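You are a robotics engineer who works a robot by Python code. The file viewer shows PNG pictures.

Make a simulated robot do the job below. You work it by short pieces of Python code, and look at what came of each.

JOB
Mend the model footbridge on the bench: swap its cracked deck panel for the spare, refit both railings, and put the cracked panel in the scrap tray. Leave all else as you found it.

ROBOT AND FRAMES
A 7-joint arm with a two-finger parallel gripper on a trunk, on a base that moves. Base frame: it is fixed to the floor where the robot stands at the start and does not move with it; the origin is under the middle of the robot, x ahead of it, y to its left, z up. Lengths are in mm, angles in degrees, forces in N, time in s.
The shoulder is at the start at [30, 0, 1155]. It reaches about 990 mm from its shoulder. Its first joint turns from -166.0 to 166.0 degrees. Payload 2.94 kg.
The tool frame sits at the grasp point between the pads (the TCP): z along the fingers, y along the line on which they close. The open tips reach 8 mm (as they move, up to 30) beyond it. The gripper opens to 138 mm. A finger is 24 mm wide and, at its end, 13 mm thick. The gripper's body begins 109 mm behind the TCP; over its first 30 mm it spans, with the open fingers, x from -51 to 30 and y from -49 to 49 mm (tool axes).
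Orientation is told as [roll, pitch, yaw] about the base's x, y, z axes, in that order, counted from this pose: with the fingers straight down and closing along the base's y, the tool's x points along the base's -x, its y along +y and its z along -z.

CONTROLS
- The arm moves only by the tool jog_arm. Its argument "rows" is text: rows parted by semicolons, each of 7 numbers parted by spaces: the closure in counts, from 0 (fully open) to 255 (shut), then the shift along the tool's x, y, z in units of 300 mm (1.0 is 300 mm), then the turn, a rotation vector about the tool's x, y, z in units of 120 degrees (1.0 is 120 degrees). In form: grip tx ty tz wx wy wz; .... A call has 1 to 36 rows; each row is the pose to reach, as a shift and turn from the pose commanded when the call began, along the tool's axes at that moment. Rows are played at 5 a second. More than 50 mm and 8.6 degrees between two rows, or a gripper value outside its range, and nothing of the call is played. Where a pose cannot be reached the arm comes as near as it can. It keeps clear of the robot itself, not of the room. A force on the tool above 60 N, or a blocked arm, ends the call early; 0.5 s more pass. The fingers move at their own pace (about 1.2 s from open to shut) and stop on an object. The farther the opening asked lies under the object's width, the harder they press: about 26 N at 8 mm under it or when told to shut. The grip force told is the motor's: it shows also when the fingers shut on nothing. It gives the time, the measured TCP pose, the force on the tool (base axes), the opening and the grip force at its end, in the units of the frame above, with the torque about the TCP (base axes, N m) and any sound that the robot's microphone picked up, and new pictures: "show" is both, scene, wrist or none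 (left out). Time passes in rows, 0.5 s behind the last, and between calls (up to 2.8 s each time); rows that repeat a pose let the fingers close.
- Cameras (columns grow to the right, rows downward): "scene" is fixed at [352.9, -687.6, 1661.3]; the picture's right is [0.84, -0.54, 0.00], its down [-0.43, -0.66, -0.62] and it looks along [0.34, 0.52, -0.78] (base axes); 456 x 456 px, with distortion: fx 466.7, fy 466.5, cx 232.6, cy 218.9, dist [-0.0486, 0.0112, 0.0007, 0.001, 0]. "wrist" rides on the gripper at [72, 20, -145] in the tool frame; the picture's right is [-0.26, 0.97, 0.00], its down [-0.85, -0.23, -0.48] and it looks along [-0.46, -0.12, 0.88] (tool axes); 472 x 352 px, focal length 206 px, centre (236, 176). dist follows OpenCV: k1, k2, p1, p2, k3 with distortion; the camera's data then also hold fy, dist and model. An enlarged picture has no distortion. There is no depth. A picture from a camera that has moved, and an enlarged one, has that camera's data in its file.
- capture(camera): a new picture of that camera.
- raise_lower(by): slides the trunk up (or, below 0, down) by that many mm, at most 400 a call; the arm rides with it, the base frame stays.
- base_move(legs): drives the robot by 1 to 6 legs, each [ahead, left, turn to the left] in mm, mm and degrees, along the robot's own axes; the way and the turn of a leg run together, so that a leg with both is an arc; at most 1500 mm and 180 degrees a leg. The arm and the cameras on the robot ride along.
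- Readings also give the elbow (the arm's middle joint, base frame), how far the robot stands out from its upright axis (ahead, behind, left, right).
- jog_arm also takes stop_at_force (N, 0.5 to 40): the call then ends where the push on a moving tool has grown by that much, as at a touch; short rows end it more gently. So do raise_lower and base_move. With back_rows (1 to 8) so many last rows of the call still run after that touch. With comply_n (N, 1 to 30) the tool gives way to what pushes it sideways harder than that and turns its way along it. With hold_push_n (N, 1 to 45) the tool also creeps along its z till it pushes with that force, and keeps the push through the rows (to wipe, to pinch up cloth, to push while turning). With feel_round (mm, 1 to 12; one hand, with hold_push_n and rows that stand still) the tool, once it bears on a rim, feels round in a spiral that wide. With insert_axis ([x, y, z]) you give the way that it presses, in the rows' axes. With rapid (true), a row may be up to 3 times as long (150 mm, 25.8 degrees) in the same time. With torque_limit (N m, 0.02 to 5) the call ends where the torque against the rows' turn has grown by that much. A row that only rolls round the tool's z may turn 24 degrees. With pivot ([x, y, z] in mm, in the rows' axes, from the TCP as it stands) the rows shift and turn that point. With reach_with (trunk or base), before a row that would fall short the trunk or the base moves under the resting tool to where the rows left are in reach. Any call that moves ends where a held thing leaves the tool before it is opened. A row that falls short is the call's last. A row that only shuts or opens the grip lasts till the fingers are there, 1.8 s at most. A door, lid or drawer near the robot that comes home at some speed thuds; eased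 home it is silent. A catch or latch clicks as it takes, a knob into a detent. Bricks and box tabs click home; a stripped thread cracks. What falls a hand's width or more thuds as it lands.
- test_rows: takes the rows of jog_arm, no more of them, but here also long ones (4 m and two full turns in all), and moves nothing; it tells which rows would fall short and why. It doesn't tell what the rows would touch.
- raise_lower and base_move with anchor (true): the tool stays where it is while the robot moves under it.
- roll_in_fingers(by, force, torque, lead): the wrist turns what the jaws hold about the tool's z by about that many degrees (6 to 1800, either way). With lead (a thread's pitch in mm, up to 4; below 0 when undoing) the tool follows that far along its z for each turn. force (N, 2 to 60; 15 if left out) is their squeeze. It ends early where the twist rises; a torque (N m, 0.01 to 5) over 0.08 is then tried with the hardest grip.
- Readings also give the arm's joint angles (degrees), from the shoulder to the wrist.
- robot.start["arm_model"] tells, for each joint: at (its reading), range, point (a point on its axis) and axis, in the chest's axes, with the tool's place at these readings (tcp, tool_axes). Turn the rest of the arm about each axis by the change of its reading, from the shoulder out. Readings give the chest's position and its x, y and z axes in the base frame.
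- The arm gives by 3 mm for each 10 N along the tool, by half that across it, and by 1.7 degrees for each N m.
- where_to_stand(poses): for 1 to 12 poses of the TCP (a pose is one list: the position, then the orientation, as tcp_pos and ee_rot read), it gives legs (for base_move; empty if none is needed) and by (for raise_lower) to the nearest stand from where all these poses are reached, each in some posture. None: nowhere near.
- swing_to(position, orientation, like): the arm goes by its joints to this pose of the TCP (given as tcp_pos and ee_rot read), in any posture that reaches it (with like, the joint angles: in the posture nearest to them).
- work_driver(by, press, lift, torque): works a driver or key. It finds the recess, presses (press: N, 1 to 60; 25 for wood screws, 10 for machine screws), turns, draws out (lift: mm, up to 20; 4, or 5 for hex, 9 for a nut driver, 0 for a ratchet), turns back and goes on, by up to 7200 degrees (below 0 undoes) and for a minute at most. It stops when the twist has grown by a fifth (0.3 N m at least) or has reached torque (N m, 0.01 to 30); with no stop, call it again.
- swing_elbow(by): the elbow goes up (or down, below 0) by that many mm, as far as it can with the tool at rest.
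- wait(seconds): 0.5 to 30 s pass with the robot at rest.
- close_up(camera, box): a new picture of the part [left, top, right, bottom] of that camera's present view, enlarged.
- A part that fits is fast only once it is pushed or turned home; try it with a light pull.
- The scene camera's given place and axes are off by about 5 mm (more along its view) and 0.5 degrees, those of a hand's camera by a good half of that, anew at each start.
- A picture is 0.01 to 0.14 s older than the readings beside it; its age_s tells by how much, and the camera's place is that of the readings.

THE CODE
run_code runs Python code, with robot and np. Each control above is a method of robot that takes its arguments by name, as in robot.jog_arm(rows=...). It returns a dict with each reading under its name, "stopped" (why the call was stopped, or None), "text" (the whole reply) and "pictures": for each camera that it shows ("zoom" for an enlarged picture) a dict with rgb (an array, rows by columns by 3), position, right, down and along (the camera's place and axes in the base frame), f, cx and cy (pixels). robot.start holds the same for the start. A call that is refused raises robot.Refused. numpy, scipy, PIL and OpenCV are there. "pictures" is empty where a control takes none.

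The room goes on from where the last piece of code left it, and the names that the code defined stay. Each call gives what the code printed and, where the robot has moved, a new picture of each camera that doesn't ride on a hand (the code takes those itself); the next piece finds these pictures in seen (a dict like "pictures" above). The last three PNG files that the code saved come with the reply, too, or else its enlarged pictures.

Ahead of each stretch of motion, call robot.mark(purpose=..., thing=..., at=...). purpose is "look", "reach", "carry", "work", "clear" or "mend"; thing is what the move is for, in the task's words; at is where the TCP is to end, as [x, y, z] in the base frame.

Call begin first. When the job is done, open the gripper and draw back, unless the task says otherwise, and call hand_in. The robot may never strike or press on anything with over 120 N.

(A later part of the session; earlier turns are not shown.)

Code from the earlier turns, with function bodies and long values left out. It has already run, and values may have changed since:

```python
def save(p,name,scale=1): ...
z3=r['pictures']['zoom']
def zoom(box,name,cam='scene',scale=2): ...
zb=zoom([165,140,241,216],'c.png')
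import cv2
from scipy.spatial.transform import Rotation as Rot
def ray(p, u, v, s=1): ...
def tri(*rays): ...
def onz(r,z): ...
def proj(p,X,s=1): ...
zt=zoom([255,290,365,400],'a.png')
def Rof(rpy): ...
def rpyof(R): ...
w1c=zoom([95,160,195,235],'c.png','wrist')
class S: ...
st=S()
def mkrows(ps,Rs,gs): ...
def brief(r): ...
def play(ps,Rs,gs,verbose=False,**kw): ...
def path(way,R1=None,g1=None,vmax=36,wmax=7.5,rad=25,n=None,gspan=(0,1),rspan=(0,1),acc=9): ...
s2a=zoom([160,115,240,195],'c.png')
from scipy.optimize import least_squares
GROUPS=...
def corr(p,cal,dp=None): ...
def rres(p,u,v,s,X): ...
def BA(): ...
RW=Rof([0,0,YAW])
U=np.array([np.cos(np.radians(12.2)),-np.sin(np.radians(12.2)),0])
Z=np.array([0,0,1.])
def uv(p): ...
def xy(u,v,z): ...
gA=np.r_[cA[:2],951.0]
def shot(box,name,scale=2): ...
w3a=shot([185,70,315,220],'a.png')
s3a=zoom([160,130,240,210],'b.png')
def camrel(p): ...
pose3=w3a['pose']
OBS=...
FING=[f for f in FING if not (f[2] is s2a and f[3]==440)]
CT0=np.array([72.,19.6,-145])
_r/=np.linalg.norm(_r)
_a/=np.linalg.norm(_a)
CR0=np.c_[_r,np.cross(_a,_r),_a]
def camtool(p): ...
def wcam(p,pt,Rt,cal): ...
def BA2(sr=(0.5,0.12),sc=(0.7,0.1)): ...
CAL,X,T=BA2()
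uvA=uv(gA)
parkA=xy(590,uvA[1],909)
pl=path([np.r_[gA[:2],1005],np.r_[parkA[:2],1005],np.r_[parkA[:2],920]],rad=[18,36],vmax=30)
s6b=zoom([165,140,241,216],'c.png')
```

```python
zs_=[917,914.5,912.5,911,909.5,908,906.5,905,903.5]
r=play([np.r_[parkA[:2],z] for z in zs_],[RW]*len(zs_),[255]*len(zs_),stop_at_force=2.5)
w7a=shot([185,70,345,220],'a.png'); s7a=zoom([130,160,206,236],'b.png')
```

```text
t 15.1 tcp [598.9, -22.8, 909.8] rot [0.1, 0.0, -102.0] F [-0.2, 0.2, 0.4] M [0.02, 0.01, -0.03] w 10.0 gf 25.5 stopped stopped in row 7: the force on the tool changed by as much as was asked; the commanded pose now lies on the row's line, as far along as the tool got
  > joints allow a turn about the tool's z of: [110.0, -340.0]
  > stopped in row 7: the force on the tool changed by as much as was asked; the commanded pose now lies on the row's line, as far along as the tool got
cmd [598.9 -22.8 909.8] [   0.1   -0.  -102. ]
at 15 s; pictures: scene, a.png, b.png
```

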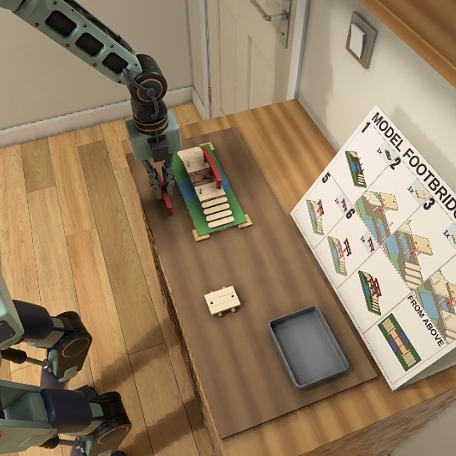

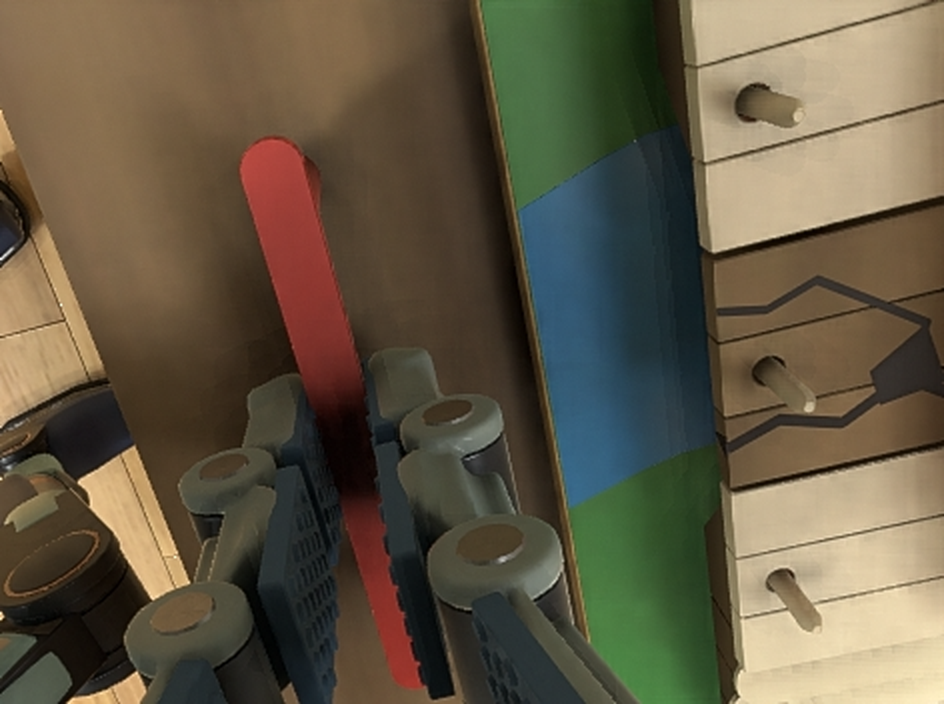

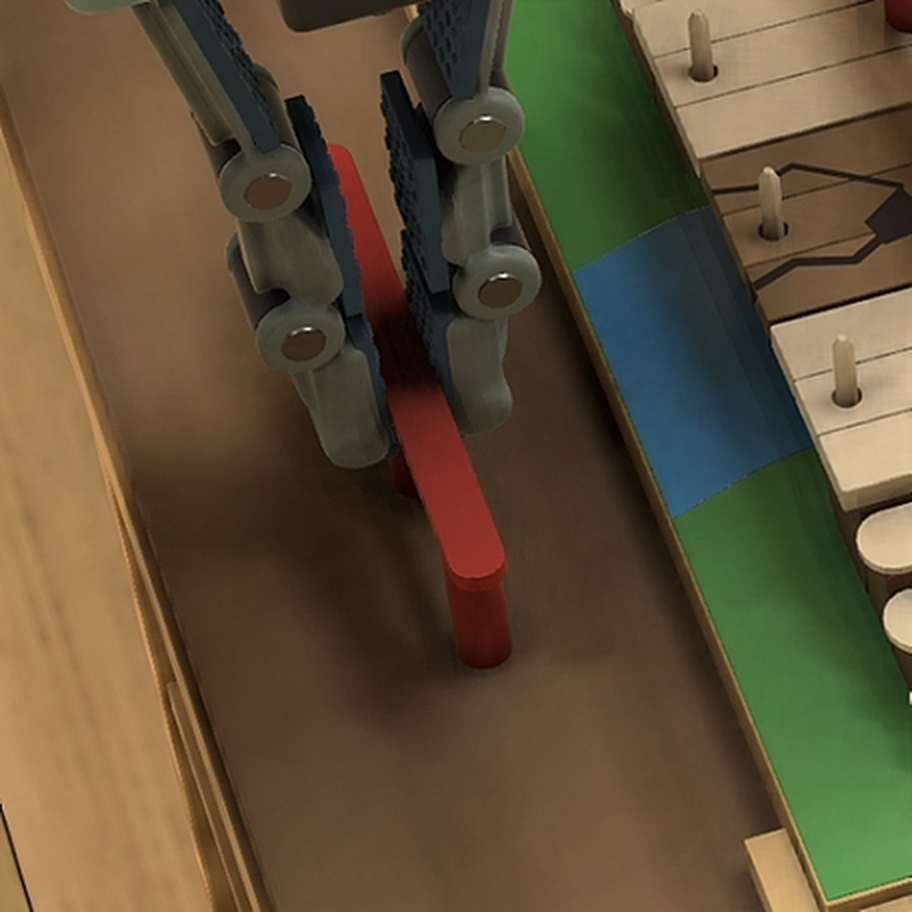

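```python
st.p=np.r_[parkA[:2],909.3]; st.R=RW; parkA=st.p.copy()
robot.mark(purpose='clear',thing='near railing',at=(parkA+35*Z).tolist())
r=play([st.p]*3,[RW]*3,[236,224,212])
w8a=shot([185,70,345,220],'a.png')
gB=xy(705.15,104.6,951)
robot.mark(purpose='reach',thing='far railing',at=gB.tolist())
pl=path([np.r_[parkA[:2],995],np.r_[gB[:2],995],np.r_[gB[:2],970]],rad=[45,20],vmax=32)
for p in pl[0]: print(uv(p),end=' ')
r=play(*pl)
w9a=shot([165,70,315,220],'b.png'); s9a=zoom([140,130,240,230],'c.png')
```

```text
t 16.2 tcp [598.9, -22.8, 909.8] rot [0.1, 0.0, -102.0] F [0.3, -0.7, -0.3] M [0.01, 0.0, 0.04] w 23.2 gf 0.0 stopped None
  > mean force: [0.05, 0.15, 0.05]
  > joints allow a turn about the tool's z of: [110.0, -340.0]
cmd [598.81 -22.32 909.3 ] [   0.     0.  -102.2]
[590.   104.72 913.26] [590.   104.72 924.21] [590.   104.72 940.76] [590.87 104.72 961.45] [600.23 104.71 982.67] [622.   104.69 993.89] [646.87 104.66 995.  ] [670.41 104.64 995.  ] [691.12 104.61 994.47] [703.53 104.6  984.72] [705.15 104.6  973.96] [705.15 104.6  970.  ] t 19.1 tcp [710.3, -46.9, 970.4] rot [0.1, 0.0, -102.0] F [-0.2, 0.3, 0.0] M [0.04, 0.0, 0.0] w 23.2 gf 0.1 stopped None
  > joints allow a turn about the tool's z of: [100.0, -320.0]
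cmd [711.33 -46.78 970.  ] [   0.     0.  -102.2]
at 19 s; pictures: scene, a.png, b.png, c.png
```

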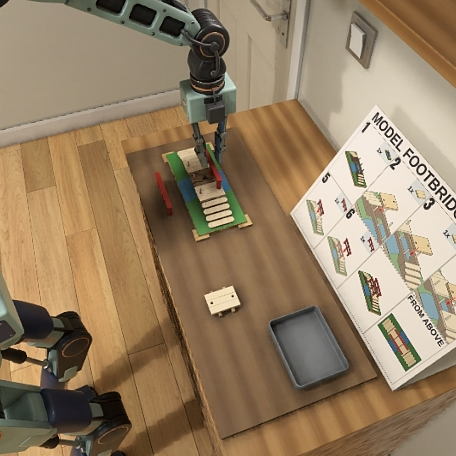

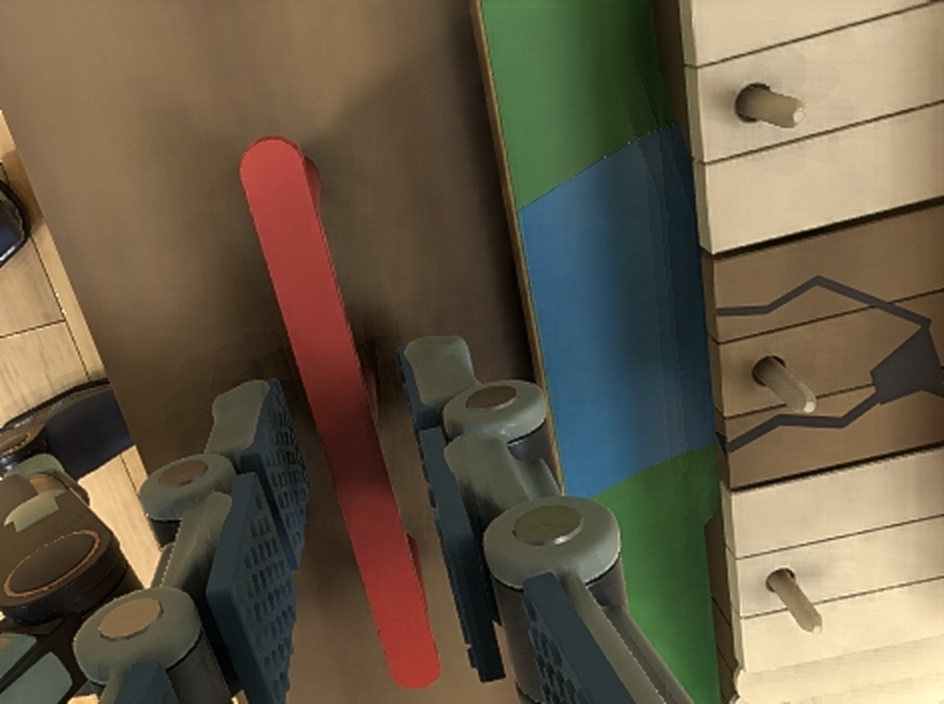

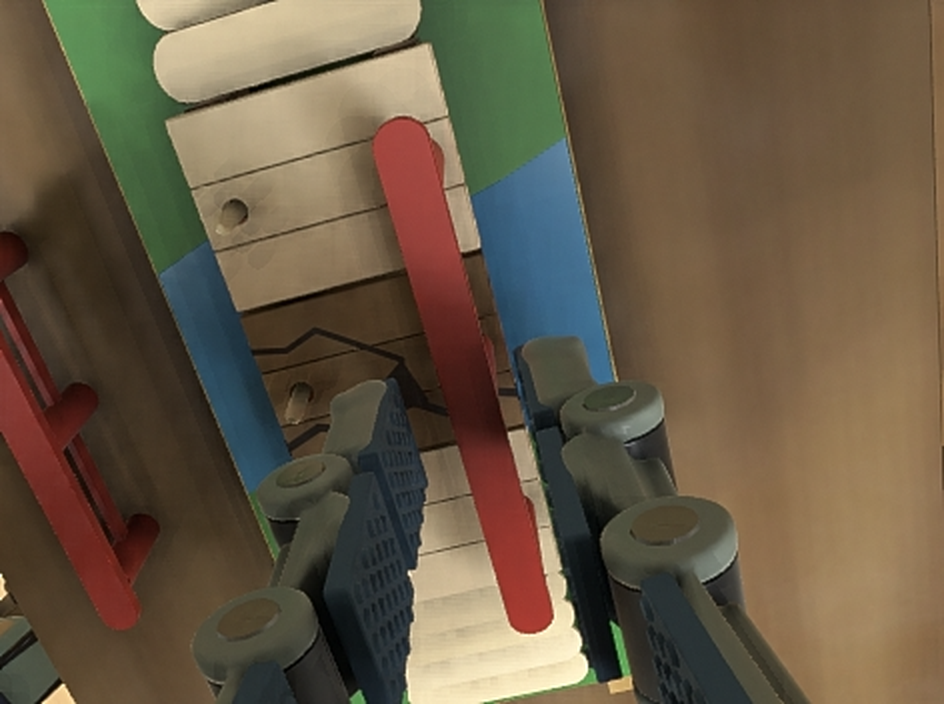

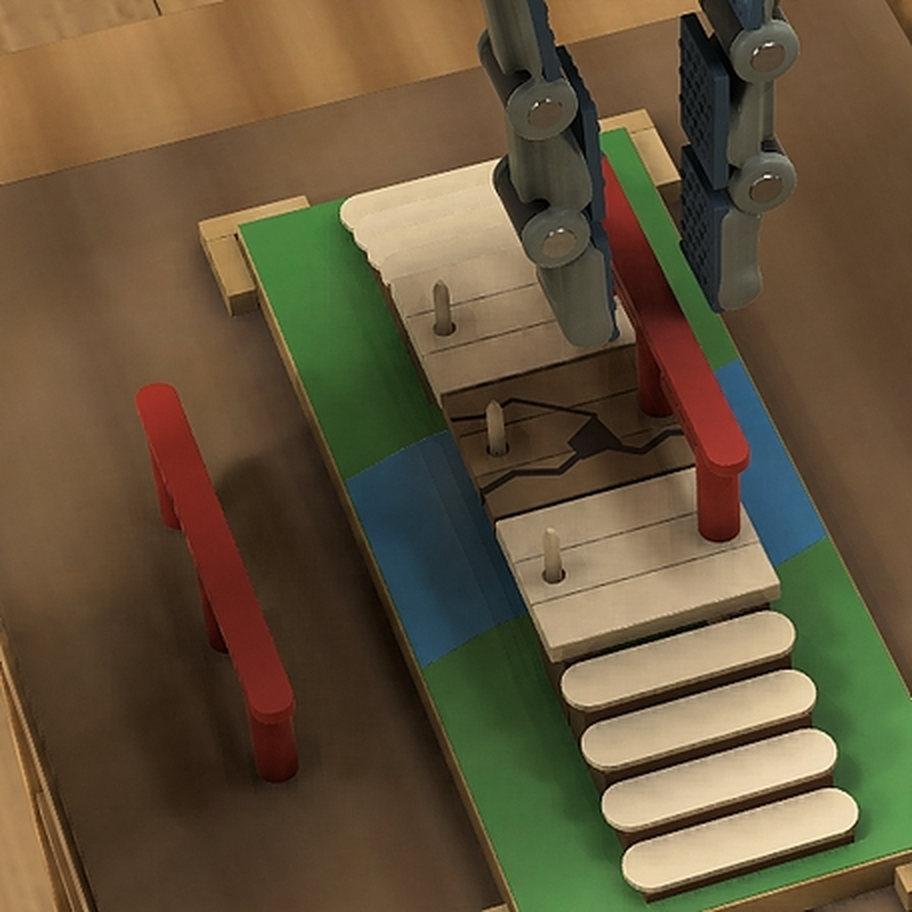

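```python
def locate(obs,p0=None,R0_=None,show=True):
    p0=st.p if p0 is None else p0; R0_=st.R if R0_ is None else R0_
    def T_(x): return p0+x[:3],Rot.from_rotvec(x[3:],degrees=True).as_matrix()@R0_
    def f(x):
        res=[x/np.array([1.5,1.5,1.5,.25,.25,.25])]
        for n,p,u,v in obs:
            Xn=X[n] if isinstance(n,str) else n
            res.append(rres(wcam(p,*T_(x),CAL),u,v,2,Xn)/0.25)
        return np.concatenate(res)
    sol=least_squares(f,np.zeros(6),loss='soft_l1'); p_,R_=T_(sol.x)
    if show: print('tool uv',uv(p_),rpyof(R_),'minus cmd',uv(p_-p0),' tip-centre',uv(p_+R_@[0,0,30]),'res',np.linalg.norm(sol.fun[6:].reshape(-1,3),axis=1)*0.25)
    return p_,R_
T9=locate([('B+',w9a,401,145),('B-',w9a,530,614),('d-+',w9a,166,120),('riv-+',w9a,160,275),('riv++',w9a,565,138)])
# peg tips of the near row
T7=locate([('riv-+',w7a,519,211),('riv--',w7a,567,507)],parkA,RW)
for n,a,b in [('PA+',(799,115),(280,252)),('PA0',(811,406),(350,408)),('PA-',(818,629),(424,577))]:
    Xp,e=tri(ray(wcam(w7a,*T7,CAL),*a,2),ray(corr(s6b,CAL),*b,2)); print(n,uv(Xp),e)
```

```text
tool uv [704.3  104.31 971.15] [   0.01    0.25 -102.  ] minus cmd [-0.85 -0.29  1.15]  tip-centre [704.31 104.44 941.15] res [0.05 0.22 0.27 0.43 0.14]
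tool uv [590.79 105.21 909.74] [   0.02   -0.04 -101.86] minus cmd [0.79 0.48 0.44]  tip-centre [590.8  105.19 879.74] res [0.2  0.24]
PA+ [663.63 148.99 916.73] [0.15, 0.15]
PA0 [663.67 105.14 917.3 ] [0.26, 0.26]
PA- [663.64  60.88 917.02] [0.41, 0.41]
at 19 s; pictures: none, as the robot has not moved
```

```python
def play(ps,Rs,gs,verbose=False,**kw):
    p_start=st.p.copy()
    r=robot.jog_arm(rows=mkrows(ps,Rs,gs),**kw)
    if r['stopped'] is None and 'hold_push_n' not in kw and 'comply_n' not in kw:
        st.p=np.array(ps[-1],float); st.R=Rs[-1]
    else:
        m=np.array(r['tcp_pos'],float)-0.5*Z; pts=[p_start]+[np.array(p,float) for p in ps]; best=None
        for a,b,R in zip(pts[:-1],pts[1:],Rs):
            t=np.clip((m-a)@(b-a)/max((b-a)@(b-a),1e-9),0,1); c=a+t*(b-a); d=np.linalg.norm(c-m)
            if best is None or d<best[0]: best=(d,c,R)
        st.p,st.R=best[1],best[2]
    st.g=gs[-1]; st.last=r; st.log.append(r)
    known=('time','tcp_pos','ee_rot','ft_force','moment','gripper_width','grip_force','joint angles','elbow','trunk travel','robot x','stands out','chest','joints allow','stopped')
    if verbose: print(r['text'])
    else:
        brief(r)
        for l in r['text'].split('\n'):
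            if not l.startswith(known): print('  >',l)
    print('  cmd uv',uv(st.p),'read uv',uv(r['tcp_pos']))
    return r
gB=xy(705.6,104.7,951)
robot.mark(purpose='reach',thing='far railing',at=gB.tolist())
ps,Rs,gs=path([gB],n=4)
r=play(ps+[gB]*2,Rs+[RW]*2,gs+[255]*2)
w10a=shot([165,70,315,220],'a.png')
robot.mark(purpose='work',thing='far railing',at=(st.p+8*Z).tolist())
r=play([st.p+Z*d for d in (1.5,4,8)],[RW]*3,[255]*3,stop_at_force=12)
w11a=shot([165,70,315,220],'b.png'); s11a=zoom([165,140,241,216],'c.png')
```

```text
t 21.1 tcp [712.2, -46.9, 951.5] rot [0.1, 0.0, -102.0] F [-0.5, 0.5, 1.1] M [-0.02, -0.01, 0.03] w 10.0 gf 26.3 stopped None
  > mean force: [-0.21, -0.44, 0.64]
  cmd uv [705.6 104.7 951. ] read uv [706.03 104.66 951.5 ]
t 22.1 tcp [711.8, -47.7, 960.2] rot [0.1, 0.0, -102.0] F [0.5, -0.7, 0.3] M [0.01, 0.02, 0.0] w 10.0 gf 25.6 stopped None
  cmd uv [705.6 104.7 959. ] read uv [705.8 103.8 960.2]
at 22 s; pictures: scene, a.png, b.png, c.png
```

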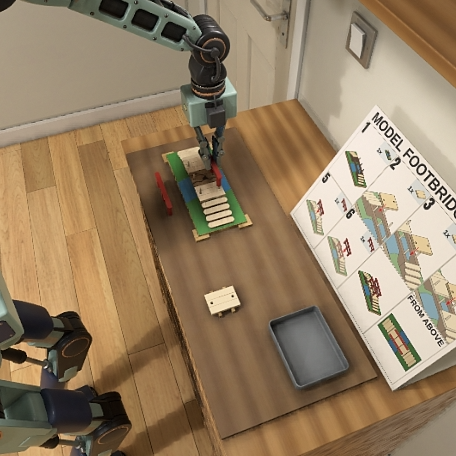

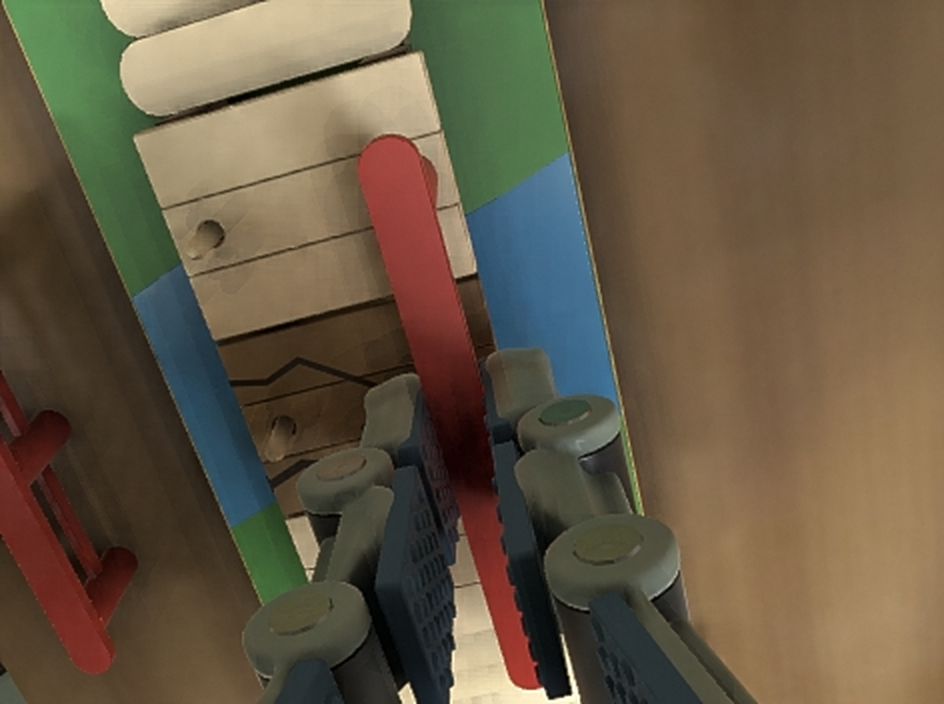

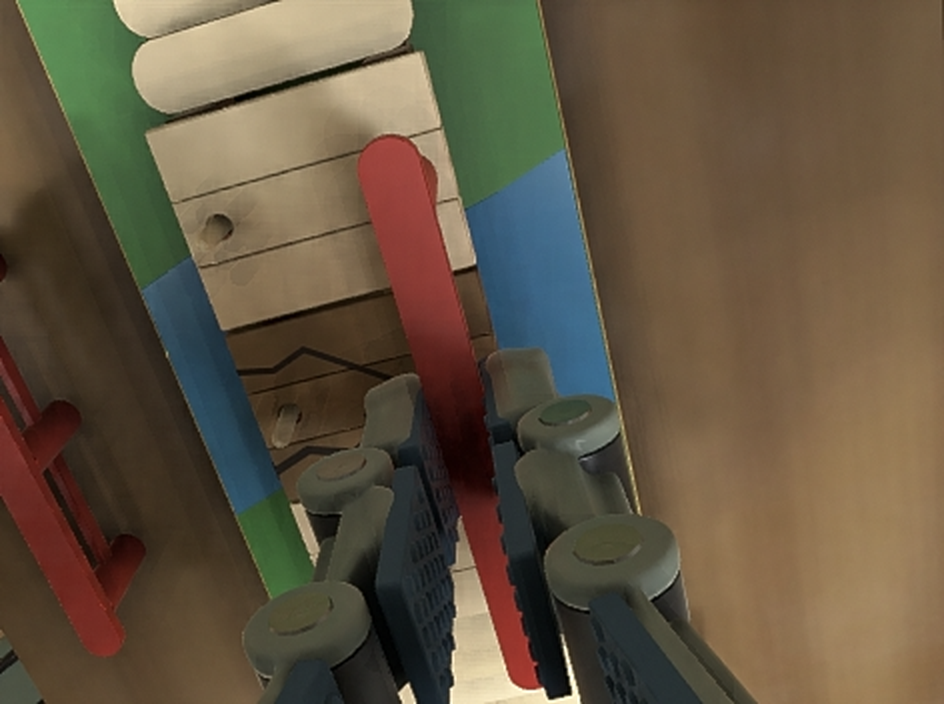

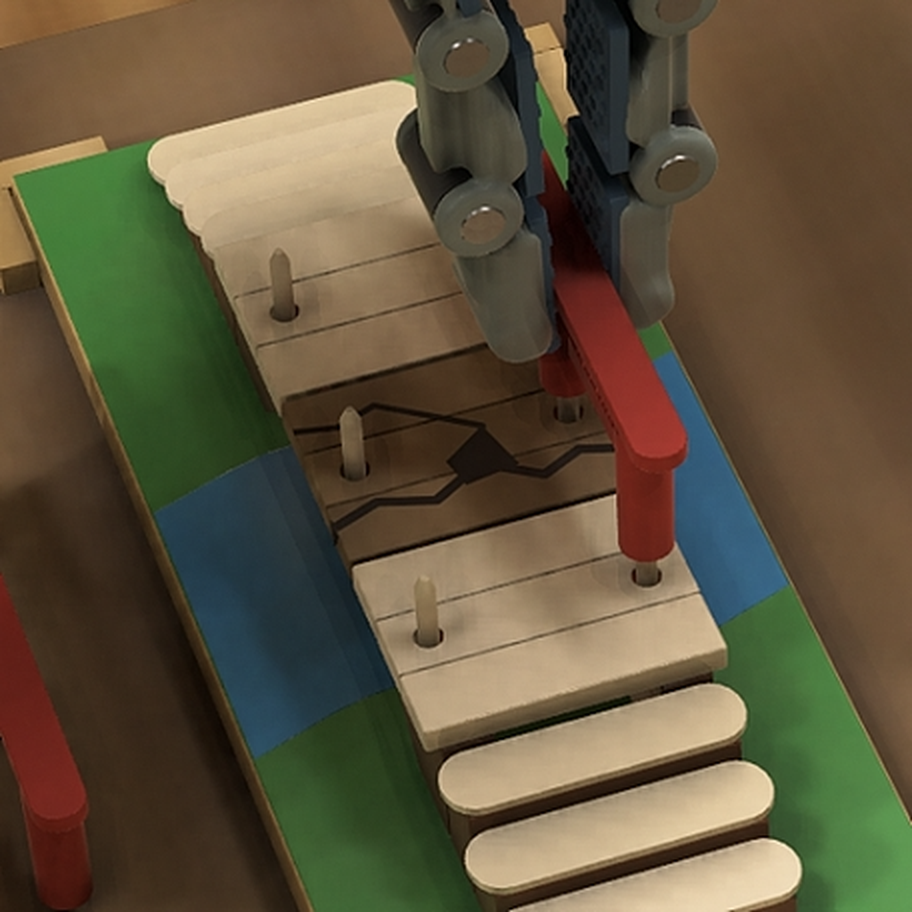

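```python
parkB=xy(780,104.7,909)
robot.mark(purpose='carry',thing='far railing',at=parkB.tolist())
pl=path([np.r_[gB[:2],995],np.r_[parkB[:2],995],np.r_[parkB[:2],915]],rad=[18,36],vmax=30)
r=play(*pl)
zs_=[912.5,911,909.5,908,906.5,905]
r=play([np.r_[parkB[:2],z] for z in zs_],[RW]*len(zs_),[255]*len(zs_),stop_at_force=2.5)
w12a=shot([135,70,305,220],'a.png'); s12a=zoom([175,125,265,215],'b.png'); s12b=zoom([165,140,241,216],'c.png')
```

```text
t 24.7 tcp [783.8, -63.3, 914.9] rot [0.0, 0.0, -102.0] F [-0.6, -1.1, -0.9] M [-0.02, 0.03, -0.02] w 10.0 gf 25.9 stopped None
  cmd uv [780.  104.7 915. ] read uv [779.48 103.77 914.9 ]
t 26.4 tcp [783.0, -62.9, 909.0] rot [0.1, 0.0, -102.0] F [-1.2, 0.3, 0.1] M [0.0, -0.03, 0.01] w 10.0 gf 26.7 stopped stopped in row 6: the force on the tool changed by as much as was asked; the commanded pose now lies on the row's line, as far along as the tool got
  cmd uv [780.  104.7 908.5] read uv [778.61 103.99 909.  ]
at 26 s; pictures: scene, a.png, b.png, c.png
```

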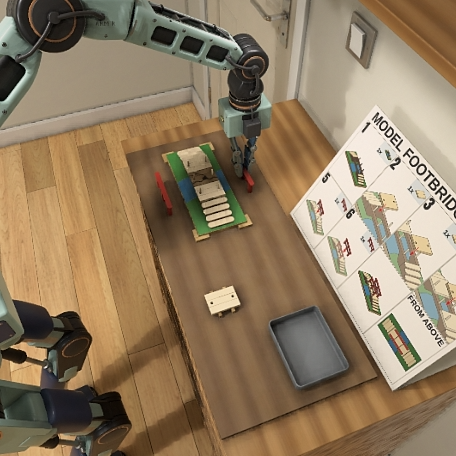

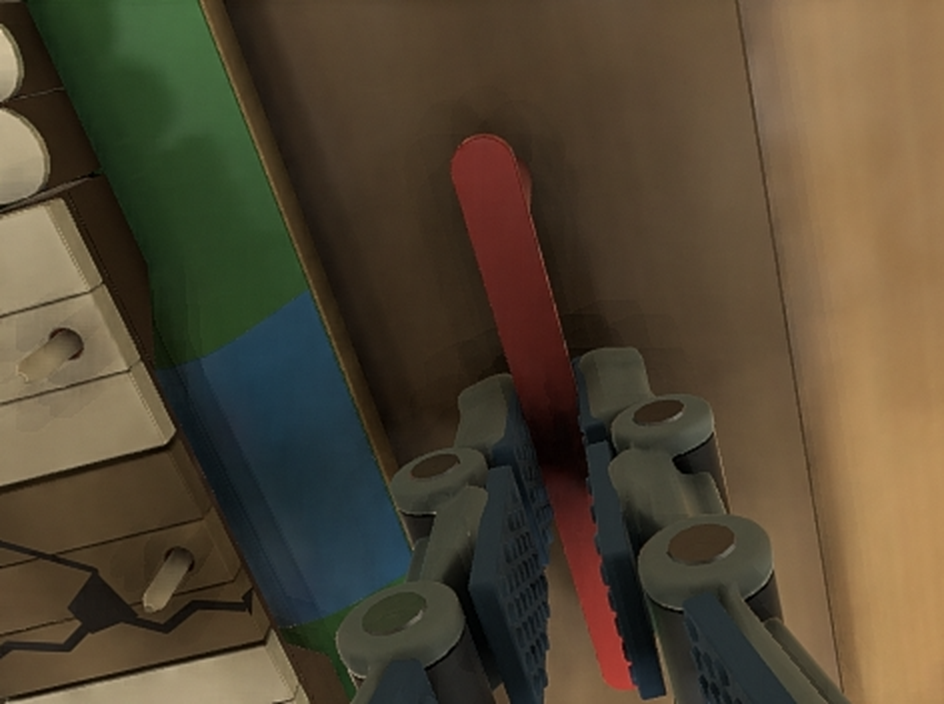

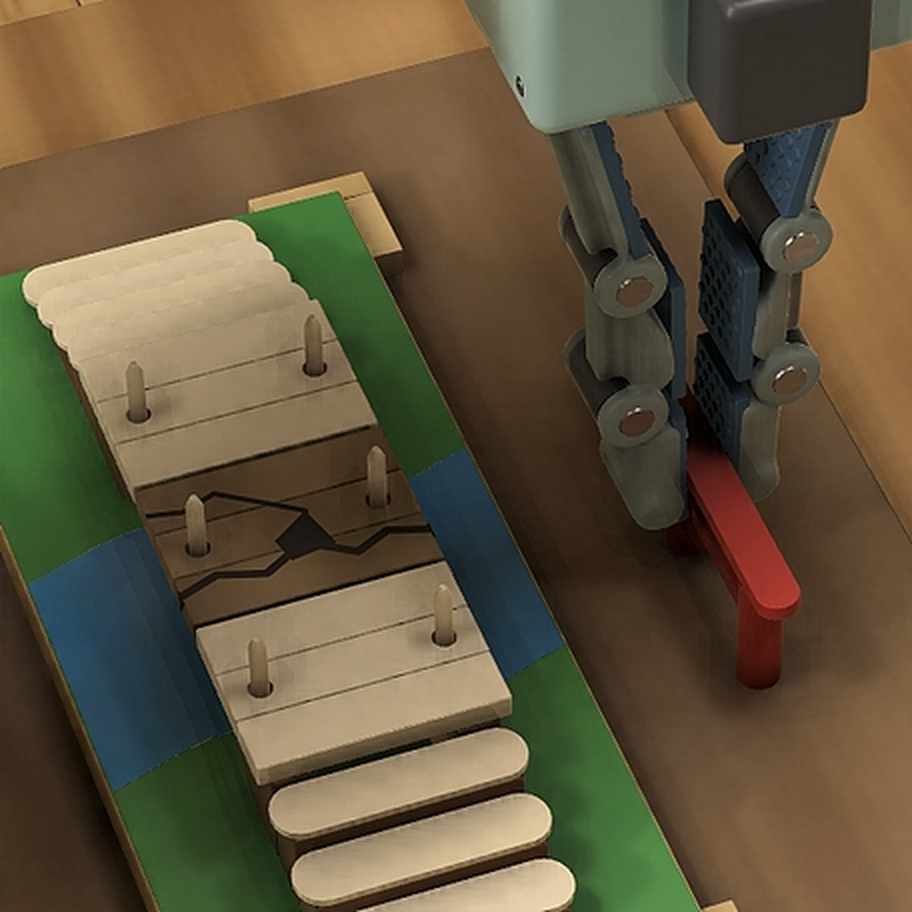

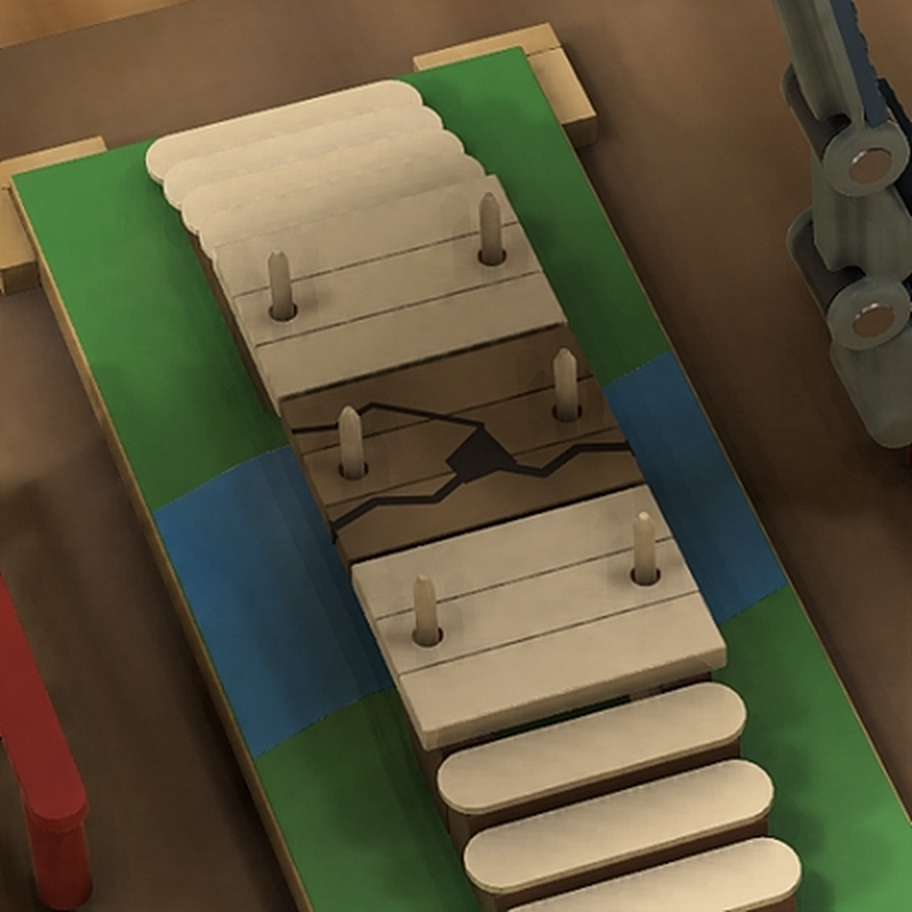

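```python
parkB=st.p.copy()
robot.mark(purpose='clear',thing='far railing',at=(parkB+35*Z).tolist())
r=play([st.p]*3,[RW]*3,[236,224,212])
w13a=shot([135,70,305,220],'a.png')
gC=xy(683.9,104.7,922)
robot.mark(purpose='reach',thing='cracked panel',at=gC.tolist())
pl=path([np.r_[parkB[:2],972],np.r_[gC[:2],972],np.r_[gC[:2],945]],g1=120,gspan=(0.3,0.85),rad=[35,25],vmax=30)
for p,g in zip(pl[0],pl[2]): print(uv(p),round(g),end=' ')
r=play(*pl)
w14a=shot([165,75,315,215],'b.png'); s14a=zoom([165,140,241,216],'c.png')
```

```text
t 27.5 tcp [783.0, -62.9, 908.9] rot [0.1, 0.0, -102.0] F [0.9, 0.9, 0.0] M [-0.01, 0.01, 0.03] w 23.1 gf 0.0 stopped None
  > mean force: [-0.07, -0.13, -0.05]
  cmd uv [780.  104.7 908.5] read uv [778.61 103.99 908.9 ]
[780.   104.7  912.32] 212 [780.   104.7  922.79] 212 [779.96 104.7  938.43] 212 [775.73 104.7  957.12] 201 [759.28 104.7  970.11] 186 [737.17 104.7  972.  ] 171 [715.61 104.7  972.  ] 156 [696.53 104.7  969.88] 141 [685.89 104.7  959.06] 125 [683.95 104.7  948.82] 120 [683.9 104.7 945. ] 120 t 30.5 tcp [689.6, -42.7, 945.9] rot [0.2, 0.0, -102.0] F [0.2, 0.4, -0.4] M [0.0, 0.01, 0.0] w 72.6 gf 0.1 stopped None
  cmd uv [683.9 104.7 945. ] read uv [683.05 103.99 945.9 ]
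at 31 s; pictures: scene, a.png, b.png, c.png
```

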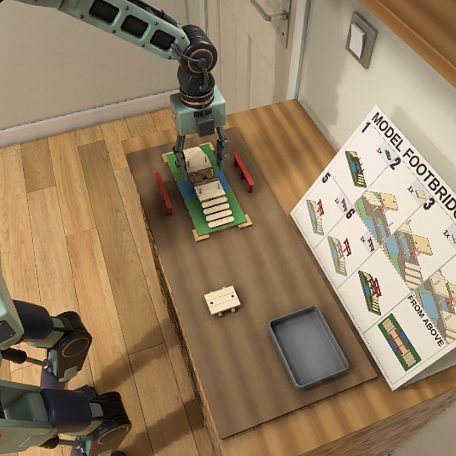

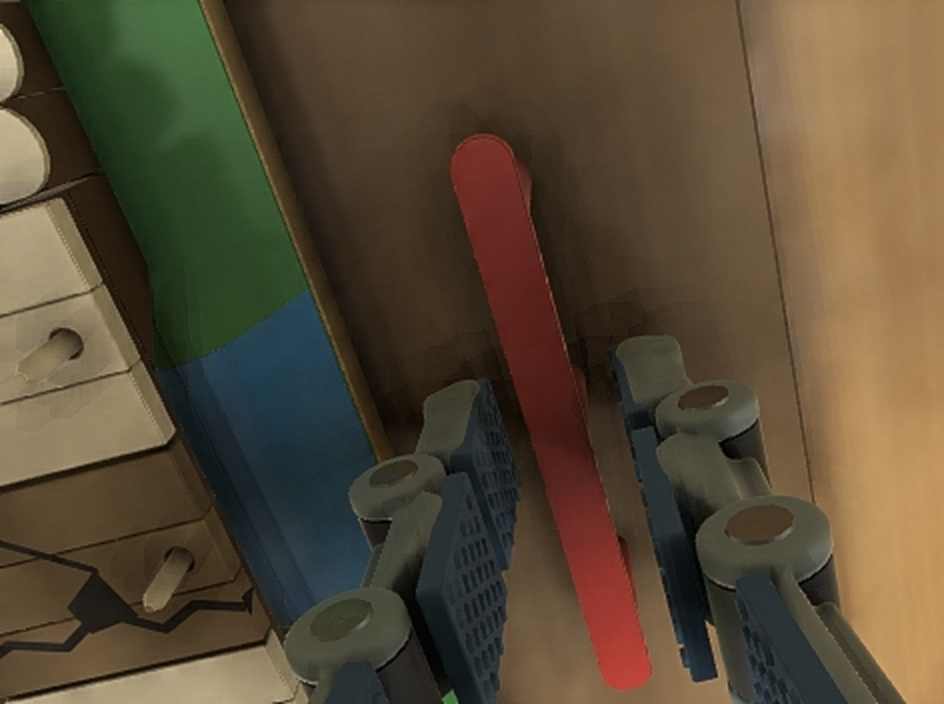

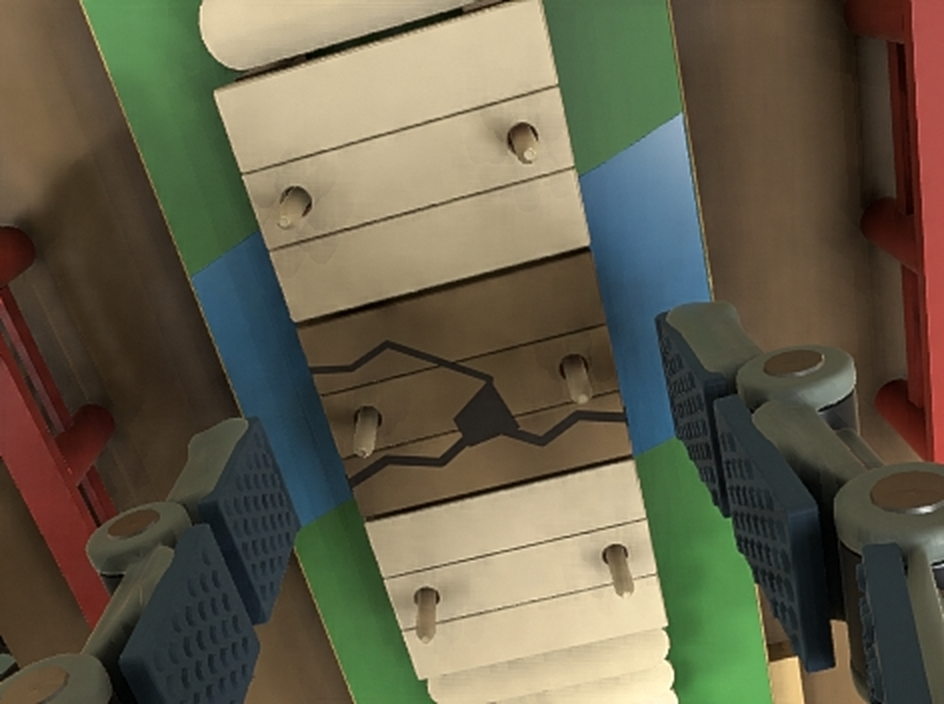

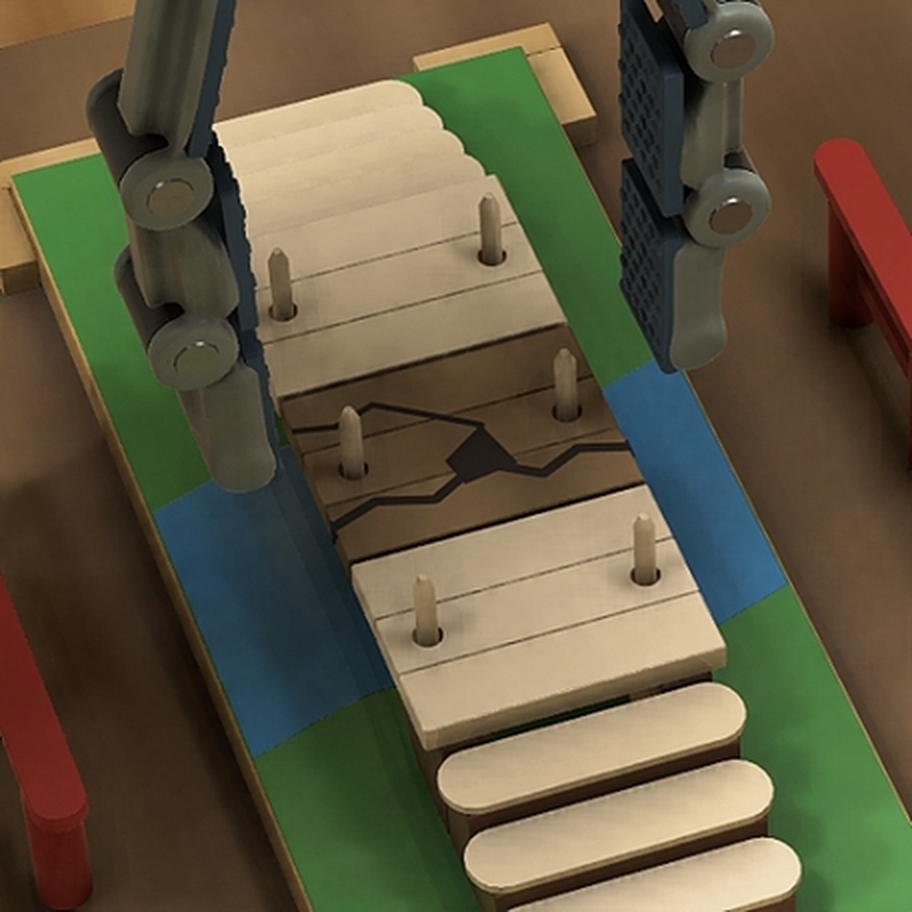

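```python
cs=corr(s14a,CAL)
# the bridge has slid a hair in its corner blocks: re-measure on its known levels
for n,a,b in [('riv-+',(156,513),(154,513)),('riv++',(672,351),(670,351))]:
    print(n,uv(onz(ray(cs,*b,2),X[n][2])-onz(ray(cs,*a,2),X[n][2])))
a_=cv2.cvtColor(zb['rgb'],cv2.COLOR_RGB2GRAY).astype(np.float32); b_=cv2.cvtColor(s12b['rgb'],cv2.COLOR_RGB2GRAY).astype(np.float32)
for nm,(x0,y0,x1,y1) in dict(steps=(215,345,410,455),far=(70,30,200,60),bracket=(270,5,305,75)).items():
    print(nm,cv2.phaseCorrelate(a_[y0:y1,x0:x1].copy(),b_[y0:y1,x0:x1].copy(),cv2.createHanningWindow((x1-x0,y1-y0),cv2.CV_32F)))
for n in list(X):
    if n[0] in 'bdr': X[n]=X[n]-0.3*U
T14=locate([('d-+',w14a,215,91),('riv-+',w14a,192,276),('riv++',w14a,682,113),('d+-',w14a,668,626),('d--',w14a,419,680)])
cw=wcam(w14a,*T14,CAL)
for n,a,b in [('PA+',(284,222),(278,252)),('PA0',(365,451),(349,408)),('PA-',(426,637),(423,577)),('PB+',(530,155),(490,195)),('PB0',(583,398),(564,350)),('PB-',(626,592),(643,514))]:
    X[n],e=tri(ray(cw,*a,2),ray(cs,*b,2)); print(n,uv(X[n]),e)
for a in [(297,329),(589,252),(633,457),(364,517)]: print('crack',uv(onz(ray(cw,*a,2),900.75)))
def toolpt(p,u,v,axis,val):
    o,d=ray(wcam(p,np.zeros(3),np.eye(3),CAL),u,v,2); return o+d*(val-o[axis])/d[axis]
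print(toolpt(w14a,259,419,0,12),toolpt(w14a,656,317,0,12),toolpt(w14a,300,530,0,-12))
print(toolpt(w3a,349,380,0,12),toolpt(w3a,470,348,0,12))
print('scene tips',uv(tri(ray(cs,668,373,2),(T14[0]+T14[1]@[-12,36.7,0],-Z))[0]))
# panel thickness
print('thick',uv(tri(ray(cs,428,751,2),(X['d--'],Z))[0]),uv(tri(ray(cs,726,667,2),(X['d+-'],Z))[0]))
c3=corr(z3,CAL); print('spare thick',uv(tri(ray(c3,163,301),(X['s--'],Z))[0]),uv(tri(ray(c3,333,241),(X['s+-'],Z))[0]))
```

```text
riv-+ [-0.36  0.13 -0.  ]
riv++ [-0.37  0.14 -0.  ]
steps ((-0.3805198415650608, -0.5155660883679616), 0.8422962303161621)
far ((-0.39951641067345633, 0.030530041700369992), 0.5979735383869689)
bracket ((-0.08078661009452048, 0.005876703425059304), 0.9733581336928002)
tool uv [683.57 104.5  945.7 ] [   0.09    0.05 -102.07] minus cmd [-0.33 -0.2   0.7 ]  tip-centre [683.61 104.53 915.7 ] res [0.25 0.26 0.16 0.32 0.31]
PA+ [662.92 148.59 917.24] [0.09, 0.09]
PA0 [663.35 104.86 917.48] [0.17, 0.17]
PA- [663.08  60.87 916.94] [0.0, 0.0]
PB+ [705.12 148.6  917.73] [0.08, 0.08]
PB0 [704.98 104.87 917.75] [0.04, 0.04]
PB- [705.05  61.26 917.22] [0.08, 0.08]
crack [655.03 125.78 900.75]
crack [712.29 125.91 900.75]
crack [712.75  82.2  900.75]
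crack [655.3   83.   900.75]
[ 12.   -36.6   27.01] [12.   36.66 27.71] [-12.   -36.98  27.07]
[ 12.   -11.69  28.9 ] [12.   12.45 29.6 ]
scene tips [720.67  92.46 917.97]
thick [655.24  38.29 896.8 ] [712.67  38.85 896.11]
spare thick [ 595.74 -207.31  866.7 ] [ 653.16 -207.2   867.94]
at 31 s; pictures: none, as the robot has not moved
```

```python
gC=xy(684.15,104.7,921.7)
robot.mark(purpose='reach',thing='cracked panel',at=gC.tolist())
ps,Rs,gs=path([gC],g1=128,n=5)
r=play(ps+[gC]*3,Rs+[RW]*3,gs+[145,160,160])
w15a=shot([165,75,315,215],'a.png')
robot.mark(purpose='work',thing='cracked panel',at=(st.p+7*Z).tolist())
r=play([st.p+Z*d for d in (1.5,4,7)],[RW]*3,[160]*3,stop_at_force=10)
w16a=shot([165,75,315,215],'b.png'); s16a=zoom([165,140,241,216],'c.png')
```

```text
t 33.1 tcp [690.3, -42.5, 921.8] rot [0.1, 0.0, -102.0] F [-0.6, 0.4, 0.1] M [-0.02, -0.01, -0.01] w 57.6 gf 15.8 stopped None
  > mean force: [0.09, -0.09, -0.08]
  cmd uv [684.15 104.7  921.7 ] read uv [683.69 104.34 921.8 ]
t 34.1 tcp [690.6, -42.5, 929.0] rot [0.1, 0.0, -102.0] F [-0.3, 0.5, 0.0] M [0.02, 0.02, 0.03] w 57.6 gf 15.8 stopped None
  cmd uv [684.15 104.7  928.7 ] read uv [683.98 104.4  929.  ]
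at 34 s; pictures: scene, a.png, b.png, c.png
```

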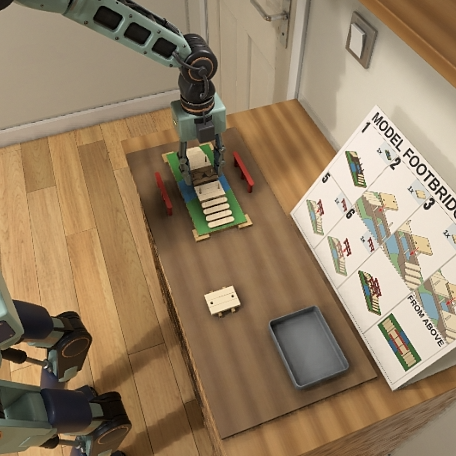

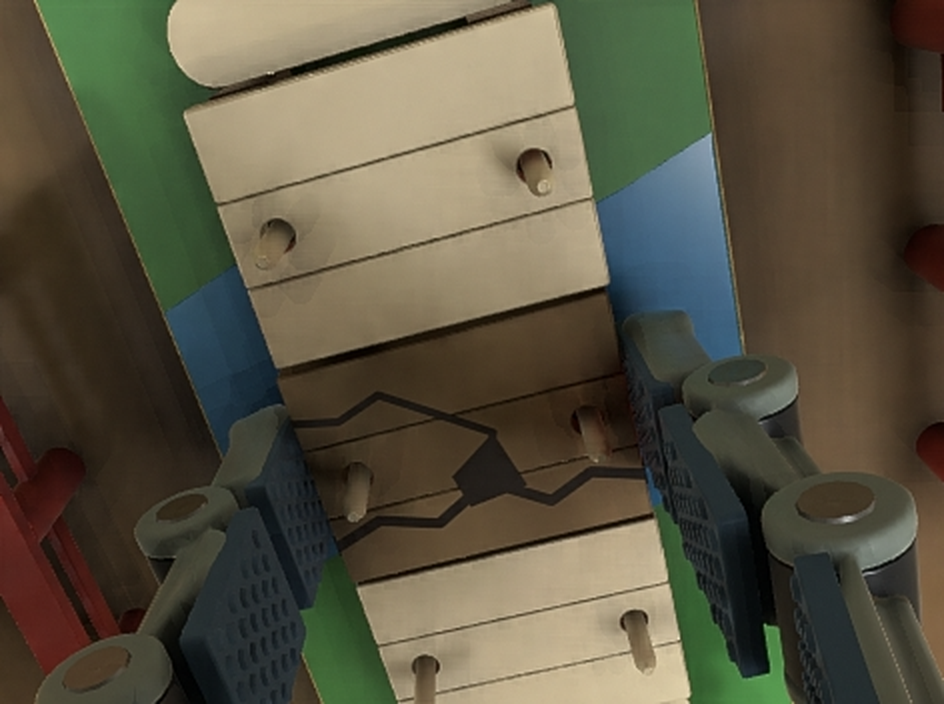

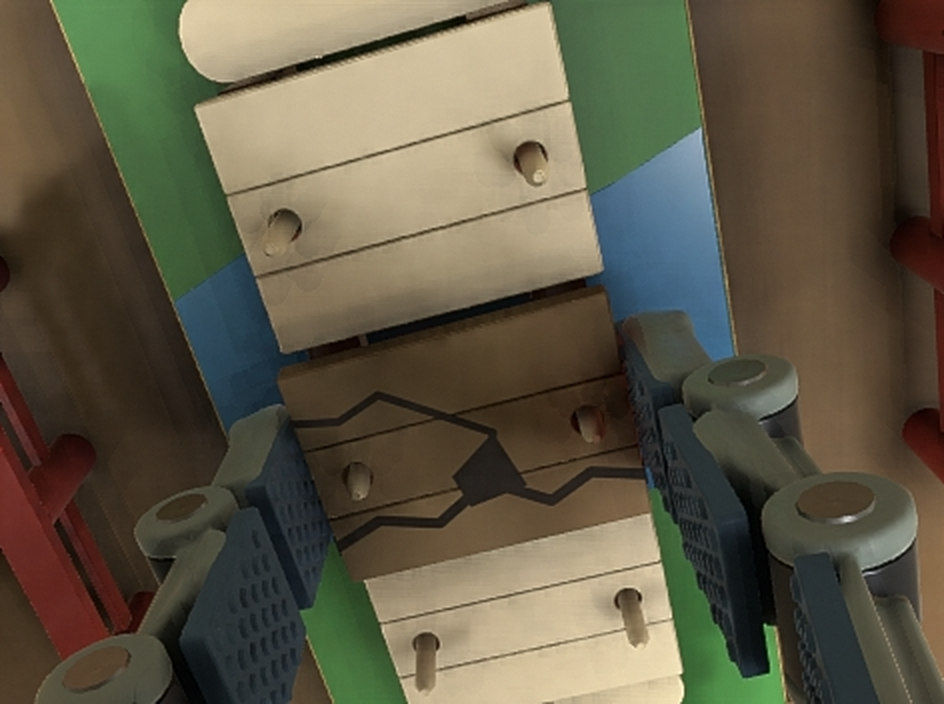

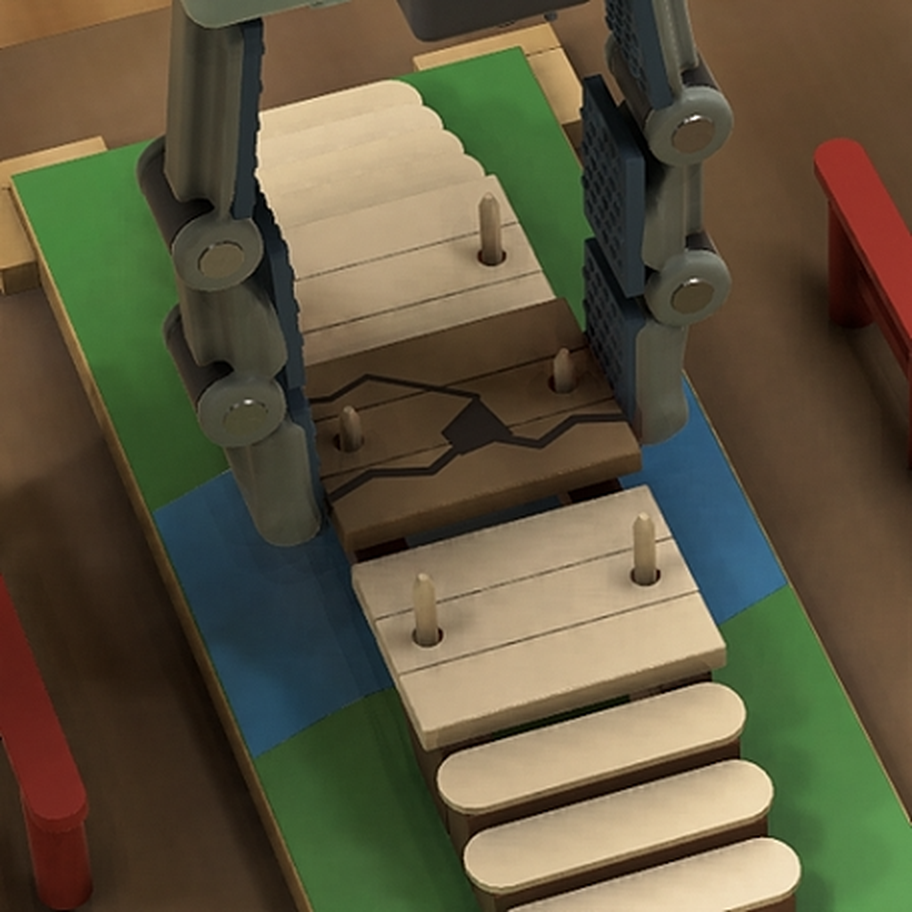

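```python
ct=corr(zt,CAL); c1=wcam(w1c,*T[1],CAL)
for a,b in [((352,788),(120,190)),((505,133),(726,494)),((123,258),(651,170))]:
    Xp,e=tri(ray(ct,*a,2),ray(c1,*b,2)); print(uv(Xp),e)
for zr in (881,):
  for a in [(135,318),(325,735),(535,168),(760,590),(170,243),(450,139),(410,787),(730,662)]: print(a,uv(onz(ray(ct,*a,2),zr)))
T15=locate([('d-+',w15a,183,112),('riv-+',w15a,167,311),('riv++',w15a,711,132),('PA+',w15a,264,264),('PB+',w15a,543,187),('PB-',w15a,648,668),('PA0',w15a,355,516),('PB0',w15a,598,455)],gC,RW)
```

```text
[ 685.71 -386.77  881.92] [0.36, 0.36]
[ 782.83 -264.17  879.49] [0.12, 0.12]
[ 688.2  -262.66  880.39] [0.43, 0.43]
(135, 318) [ 685.24 -276.83  881.  ]
(325, 735) [ 685.06 -374.92  881.  ]
(535, 168) [ 784.51 -275.13  881.  ]
(760, 590) [ 783.8  -379.33  881.  ]
(170, 243) [ 699.73 -263.08  881.  ]
(450, 139) [ 769.75 -261.84  881.  ]
(410, 787) [ 696.73 -390.61  881.  ]
(730, 662) [ 770.38 -390.68  881.  ]
tool uv [683.49 104.86 921.21] [  -0.04    0.03 -102.11] minus cmd [-0.66  0.16 -0.49]  tip-centre [683.47 104.87 891.21] res [0.18 0.04 0.09 0.32 0.04 0.13 0.15 0.7 ]
at 34 s; pictures: none, as the robot has not moved
```

```python
RT=Rof([0,0,-12.2]); pT=xy(734.7,-326.5,891)
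robot.mark(purpose='carry',thing='cracked panel',at=pT.tolist())
pl=path([np.r_[gC[:2],985],np.r_[pT[:2],965],np.r_[pT[:2],900]],R1=RT,rspan=(0.15,0.85),rad=[34,48],vmax=38,wmax=8)
for p,R in zip(pl[0],pl[1]): print(uv(p),round(rpyof(R)[2]),end=' ')
print(robot.test_rows(rows=mkrows(*pl))['text'])
r=play(*pl)
w17a=shot([135,60,345,230],'a.png'); s17a=zoom([255,270,375,400],'b.png'); s17b=zoom([165,140,241,216],'c.png')
```

```text
[684.15 104.7  931.15] -102 [684.15 104.7  938.25] -102 [684.15 104.7  949.58] -102 [684.36 102.94 964.57] -102 [685.61  92.24 979.15] -101 [688.04  71.51 983.45] -98 [690.86  47.46 982.35] -94 [693.94  21.21 981.13] -89 [697.23  -6.83 979.83] -83 [700.68 -36.28 978.46] -76 [704.25 -66.73 977.05] -69 [707.89 -97.78 975.61] -61 [ 711.55 -129.04  974.16] -53 [ 715.19 -160.09  972.72] -46 [ 718.76 -190.54  971.31] -38 [ 722.21 -219.99  969.94] -32 [ 725.5  -248.03  968.64] -26 [ 728.58 -274.28  967.42] -20 [ 731.36 -297.99  963.83] -16 [ 733.44 -315.79  952.22] -14 [ 734.43 -324.19  935.84] -12 [ 734.69 -326.4   920.87] -12 [ 734.7  -326.5   909.55] -12 [ 734.7  -326.5   902.45] -12 [ 734.7 -326.5  900. ] -12 every row is in reach
t 39.4 tcp [649.9, -474.1, 899.2] rot [0.2, -0.2, -12.4] F [0.5, -0.1, 0.2] M [-0.03, 0.0, 0.0] w 57.6 gf 15.5 stopped None
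  cmd uv [ 734.7 -326.5  900. ] read uv [ 735.41 -326.05  899.2 ]
at 39 s; pictures: scene, a.png, b.png, c.png
```

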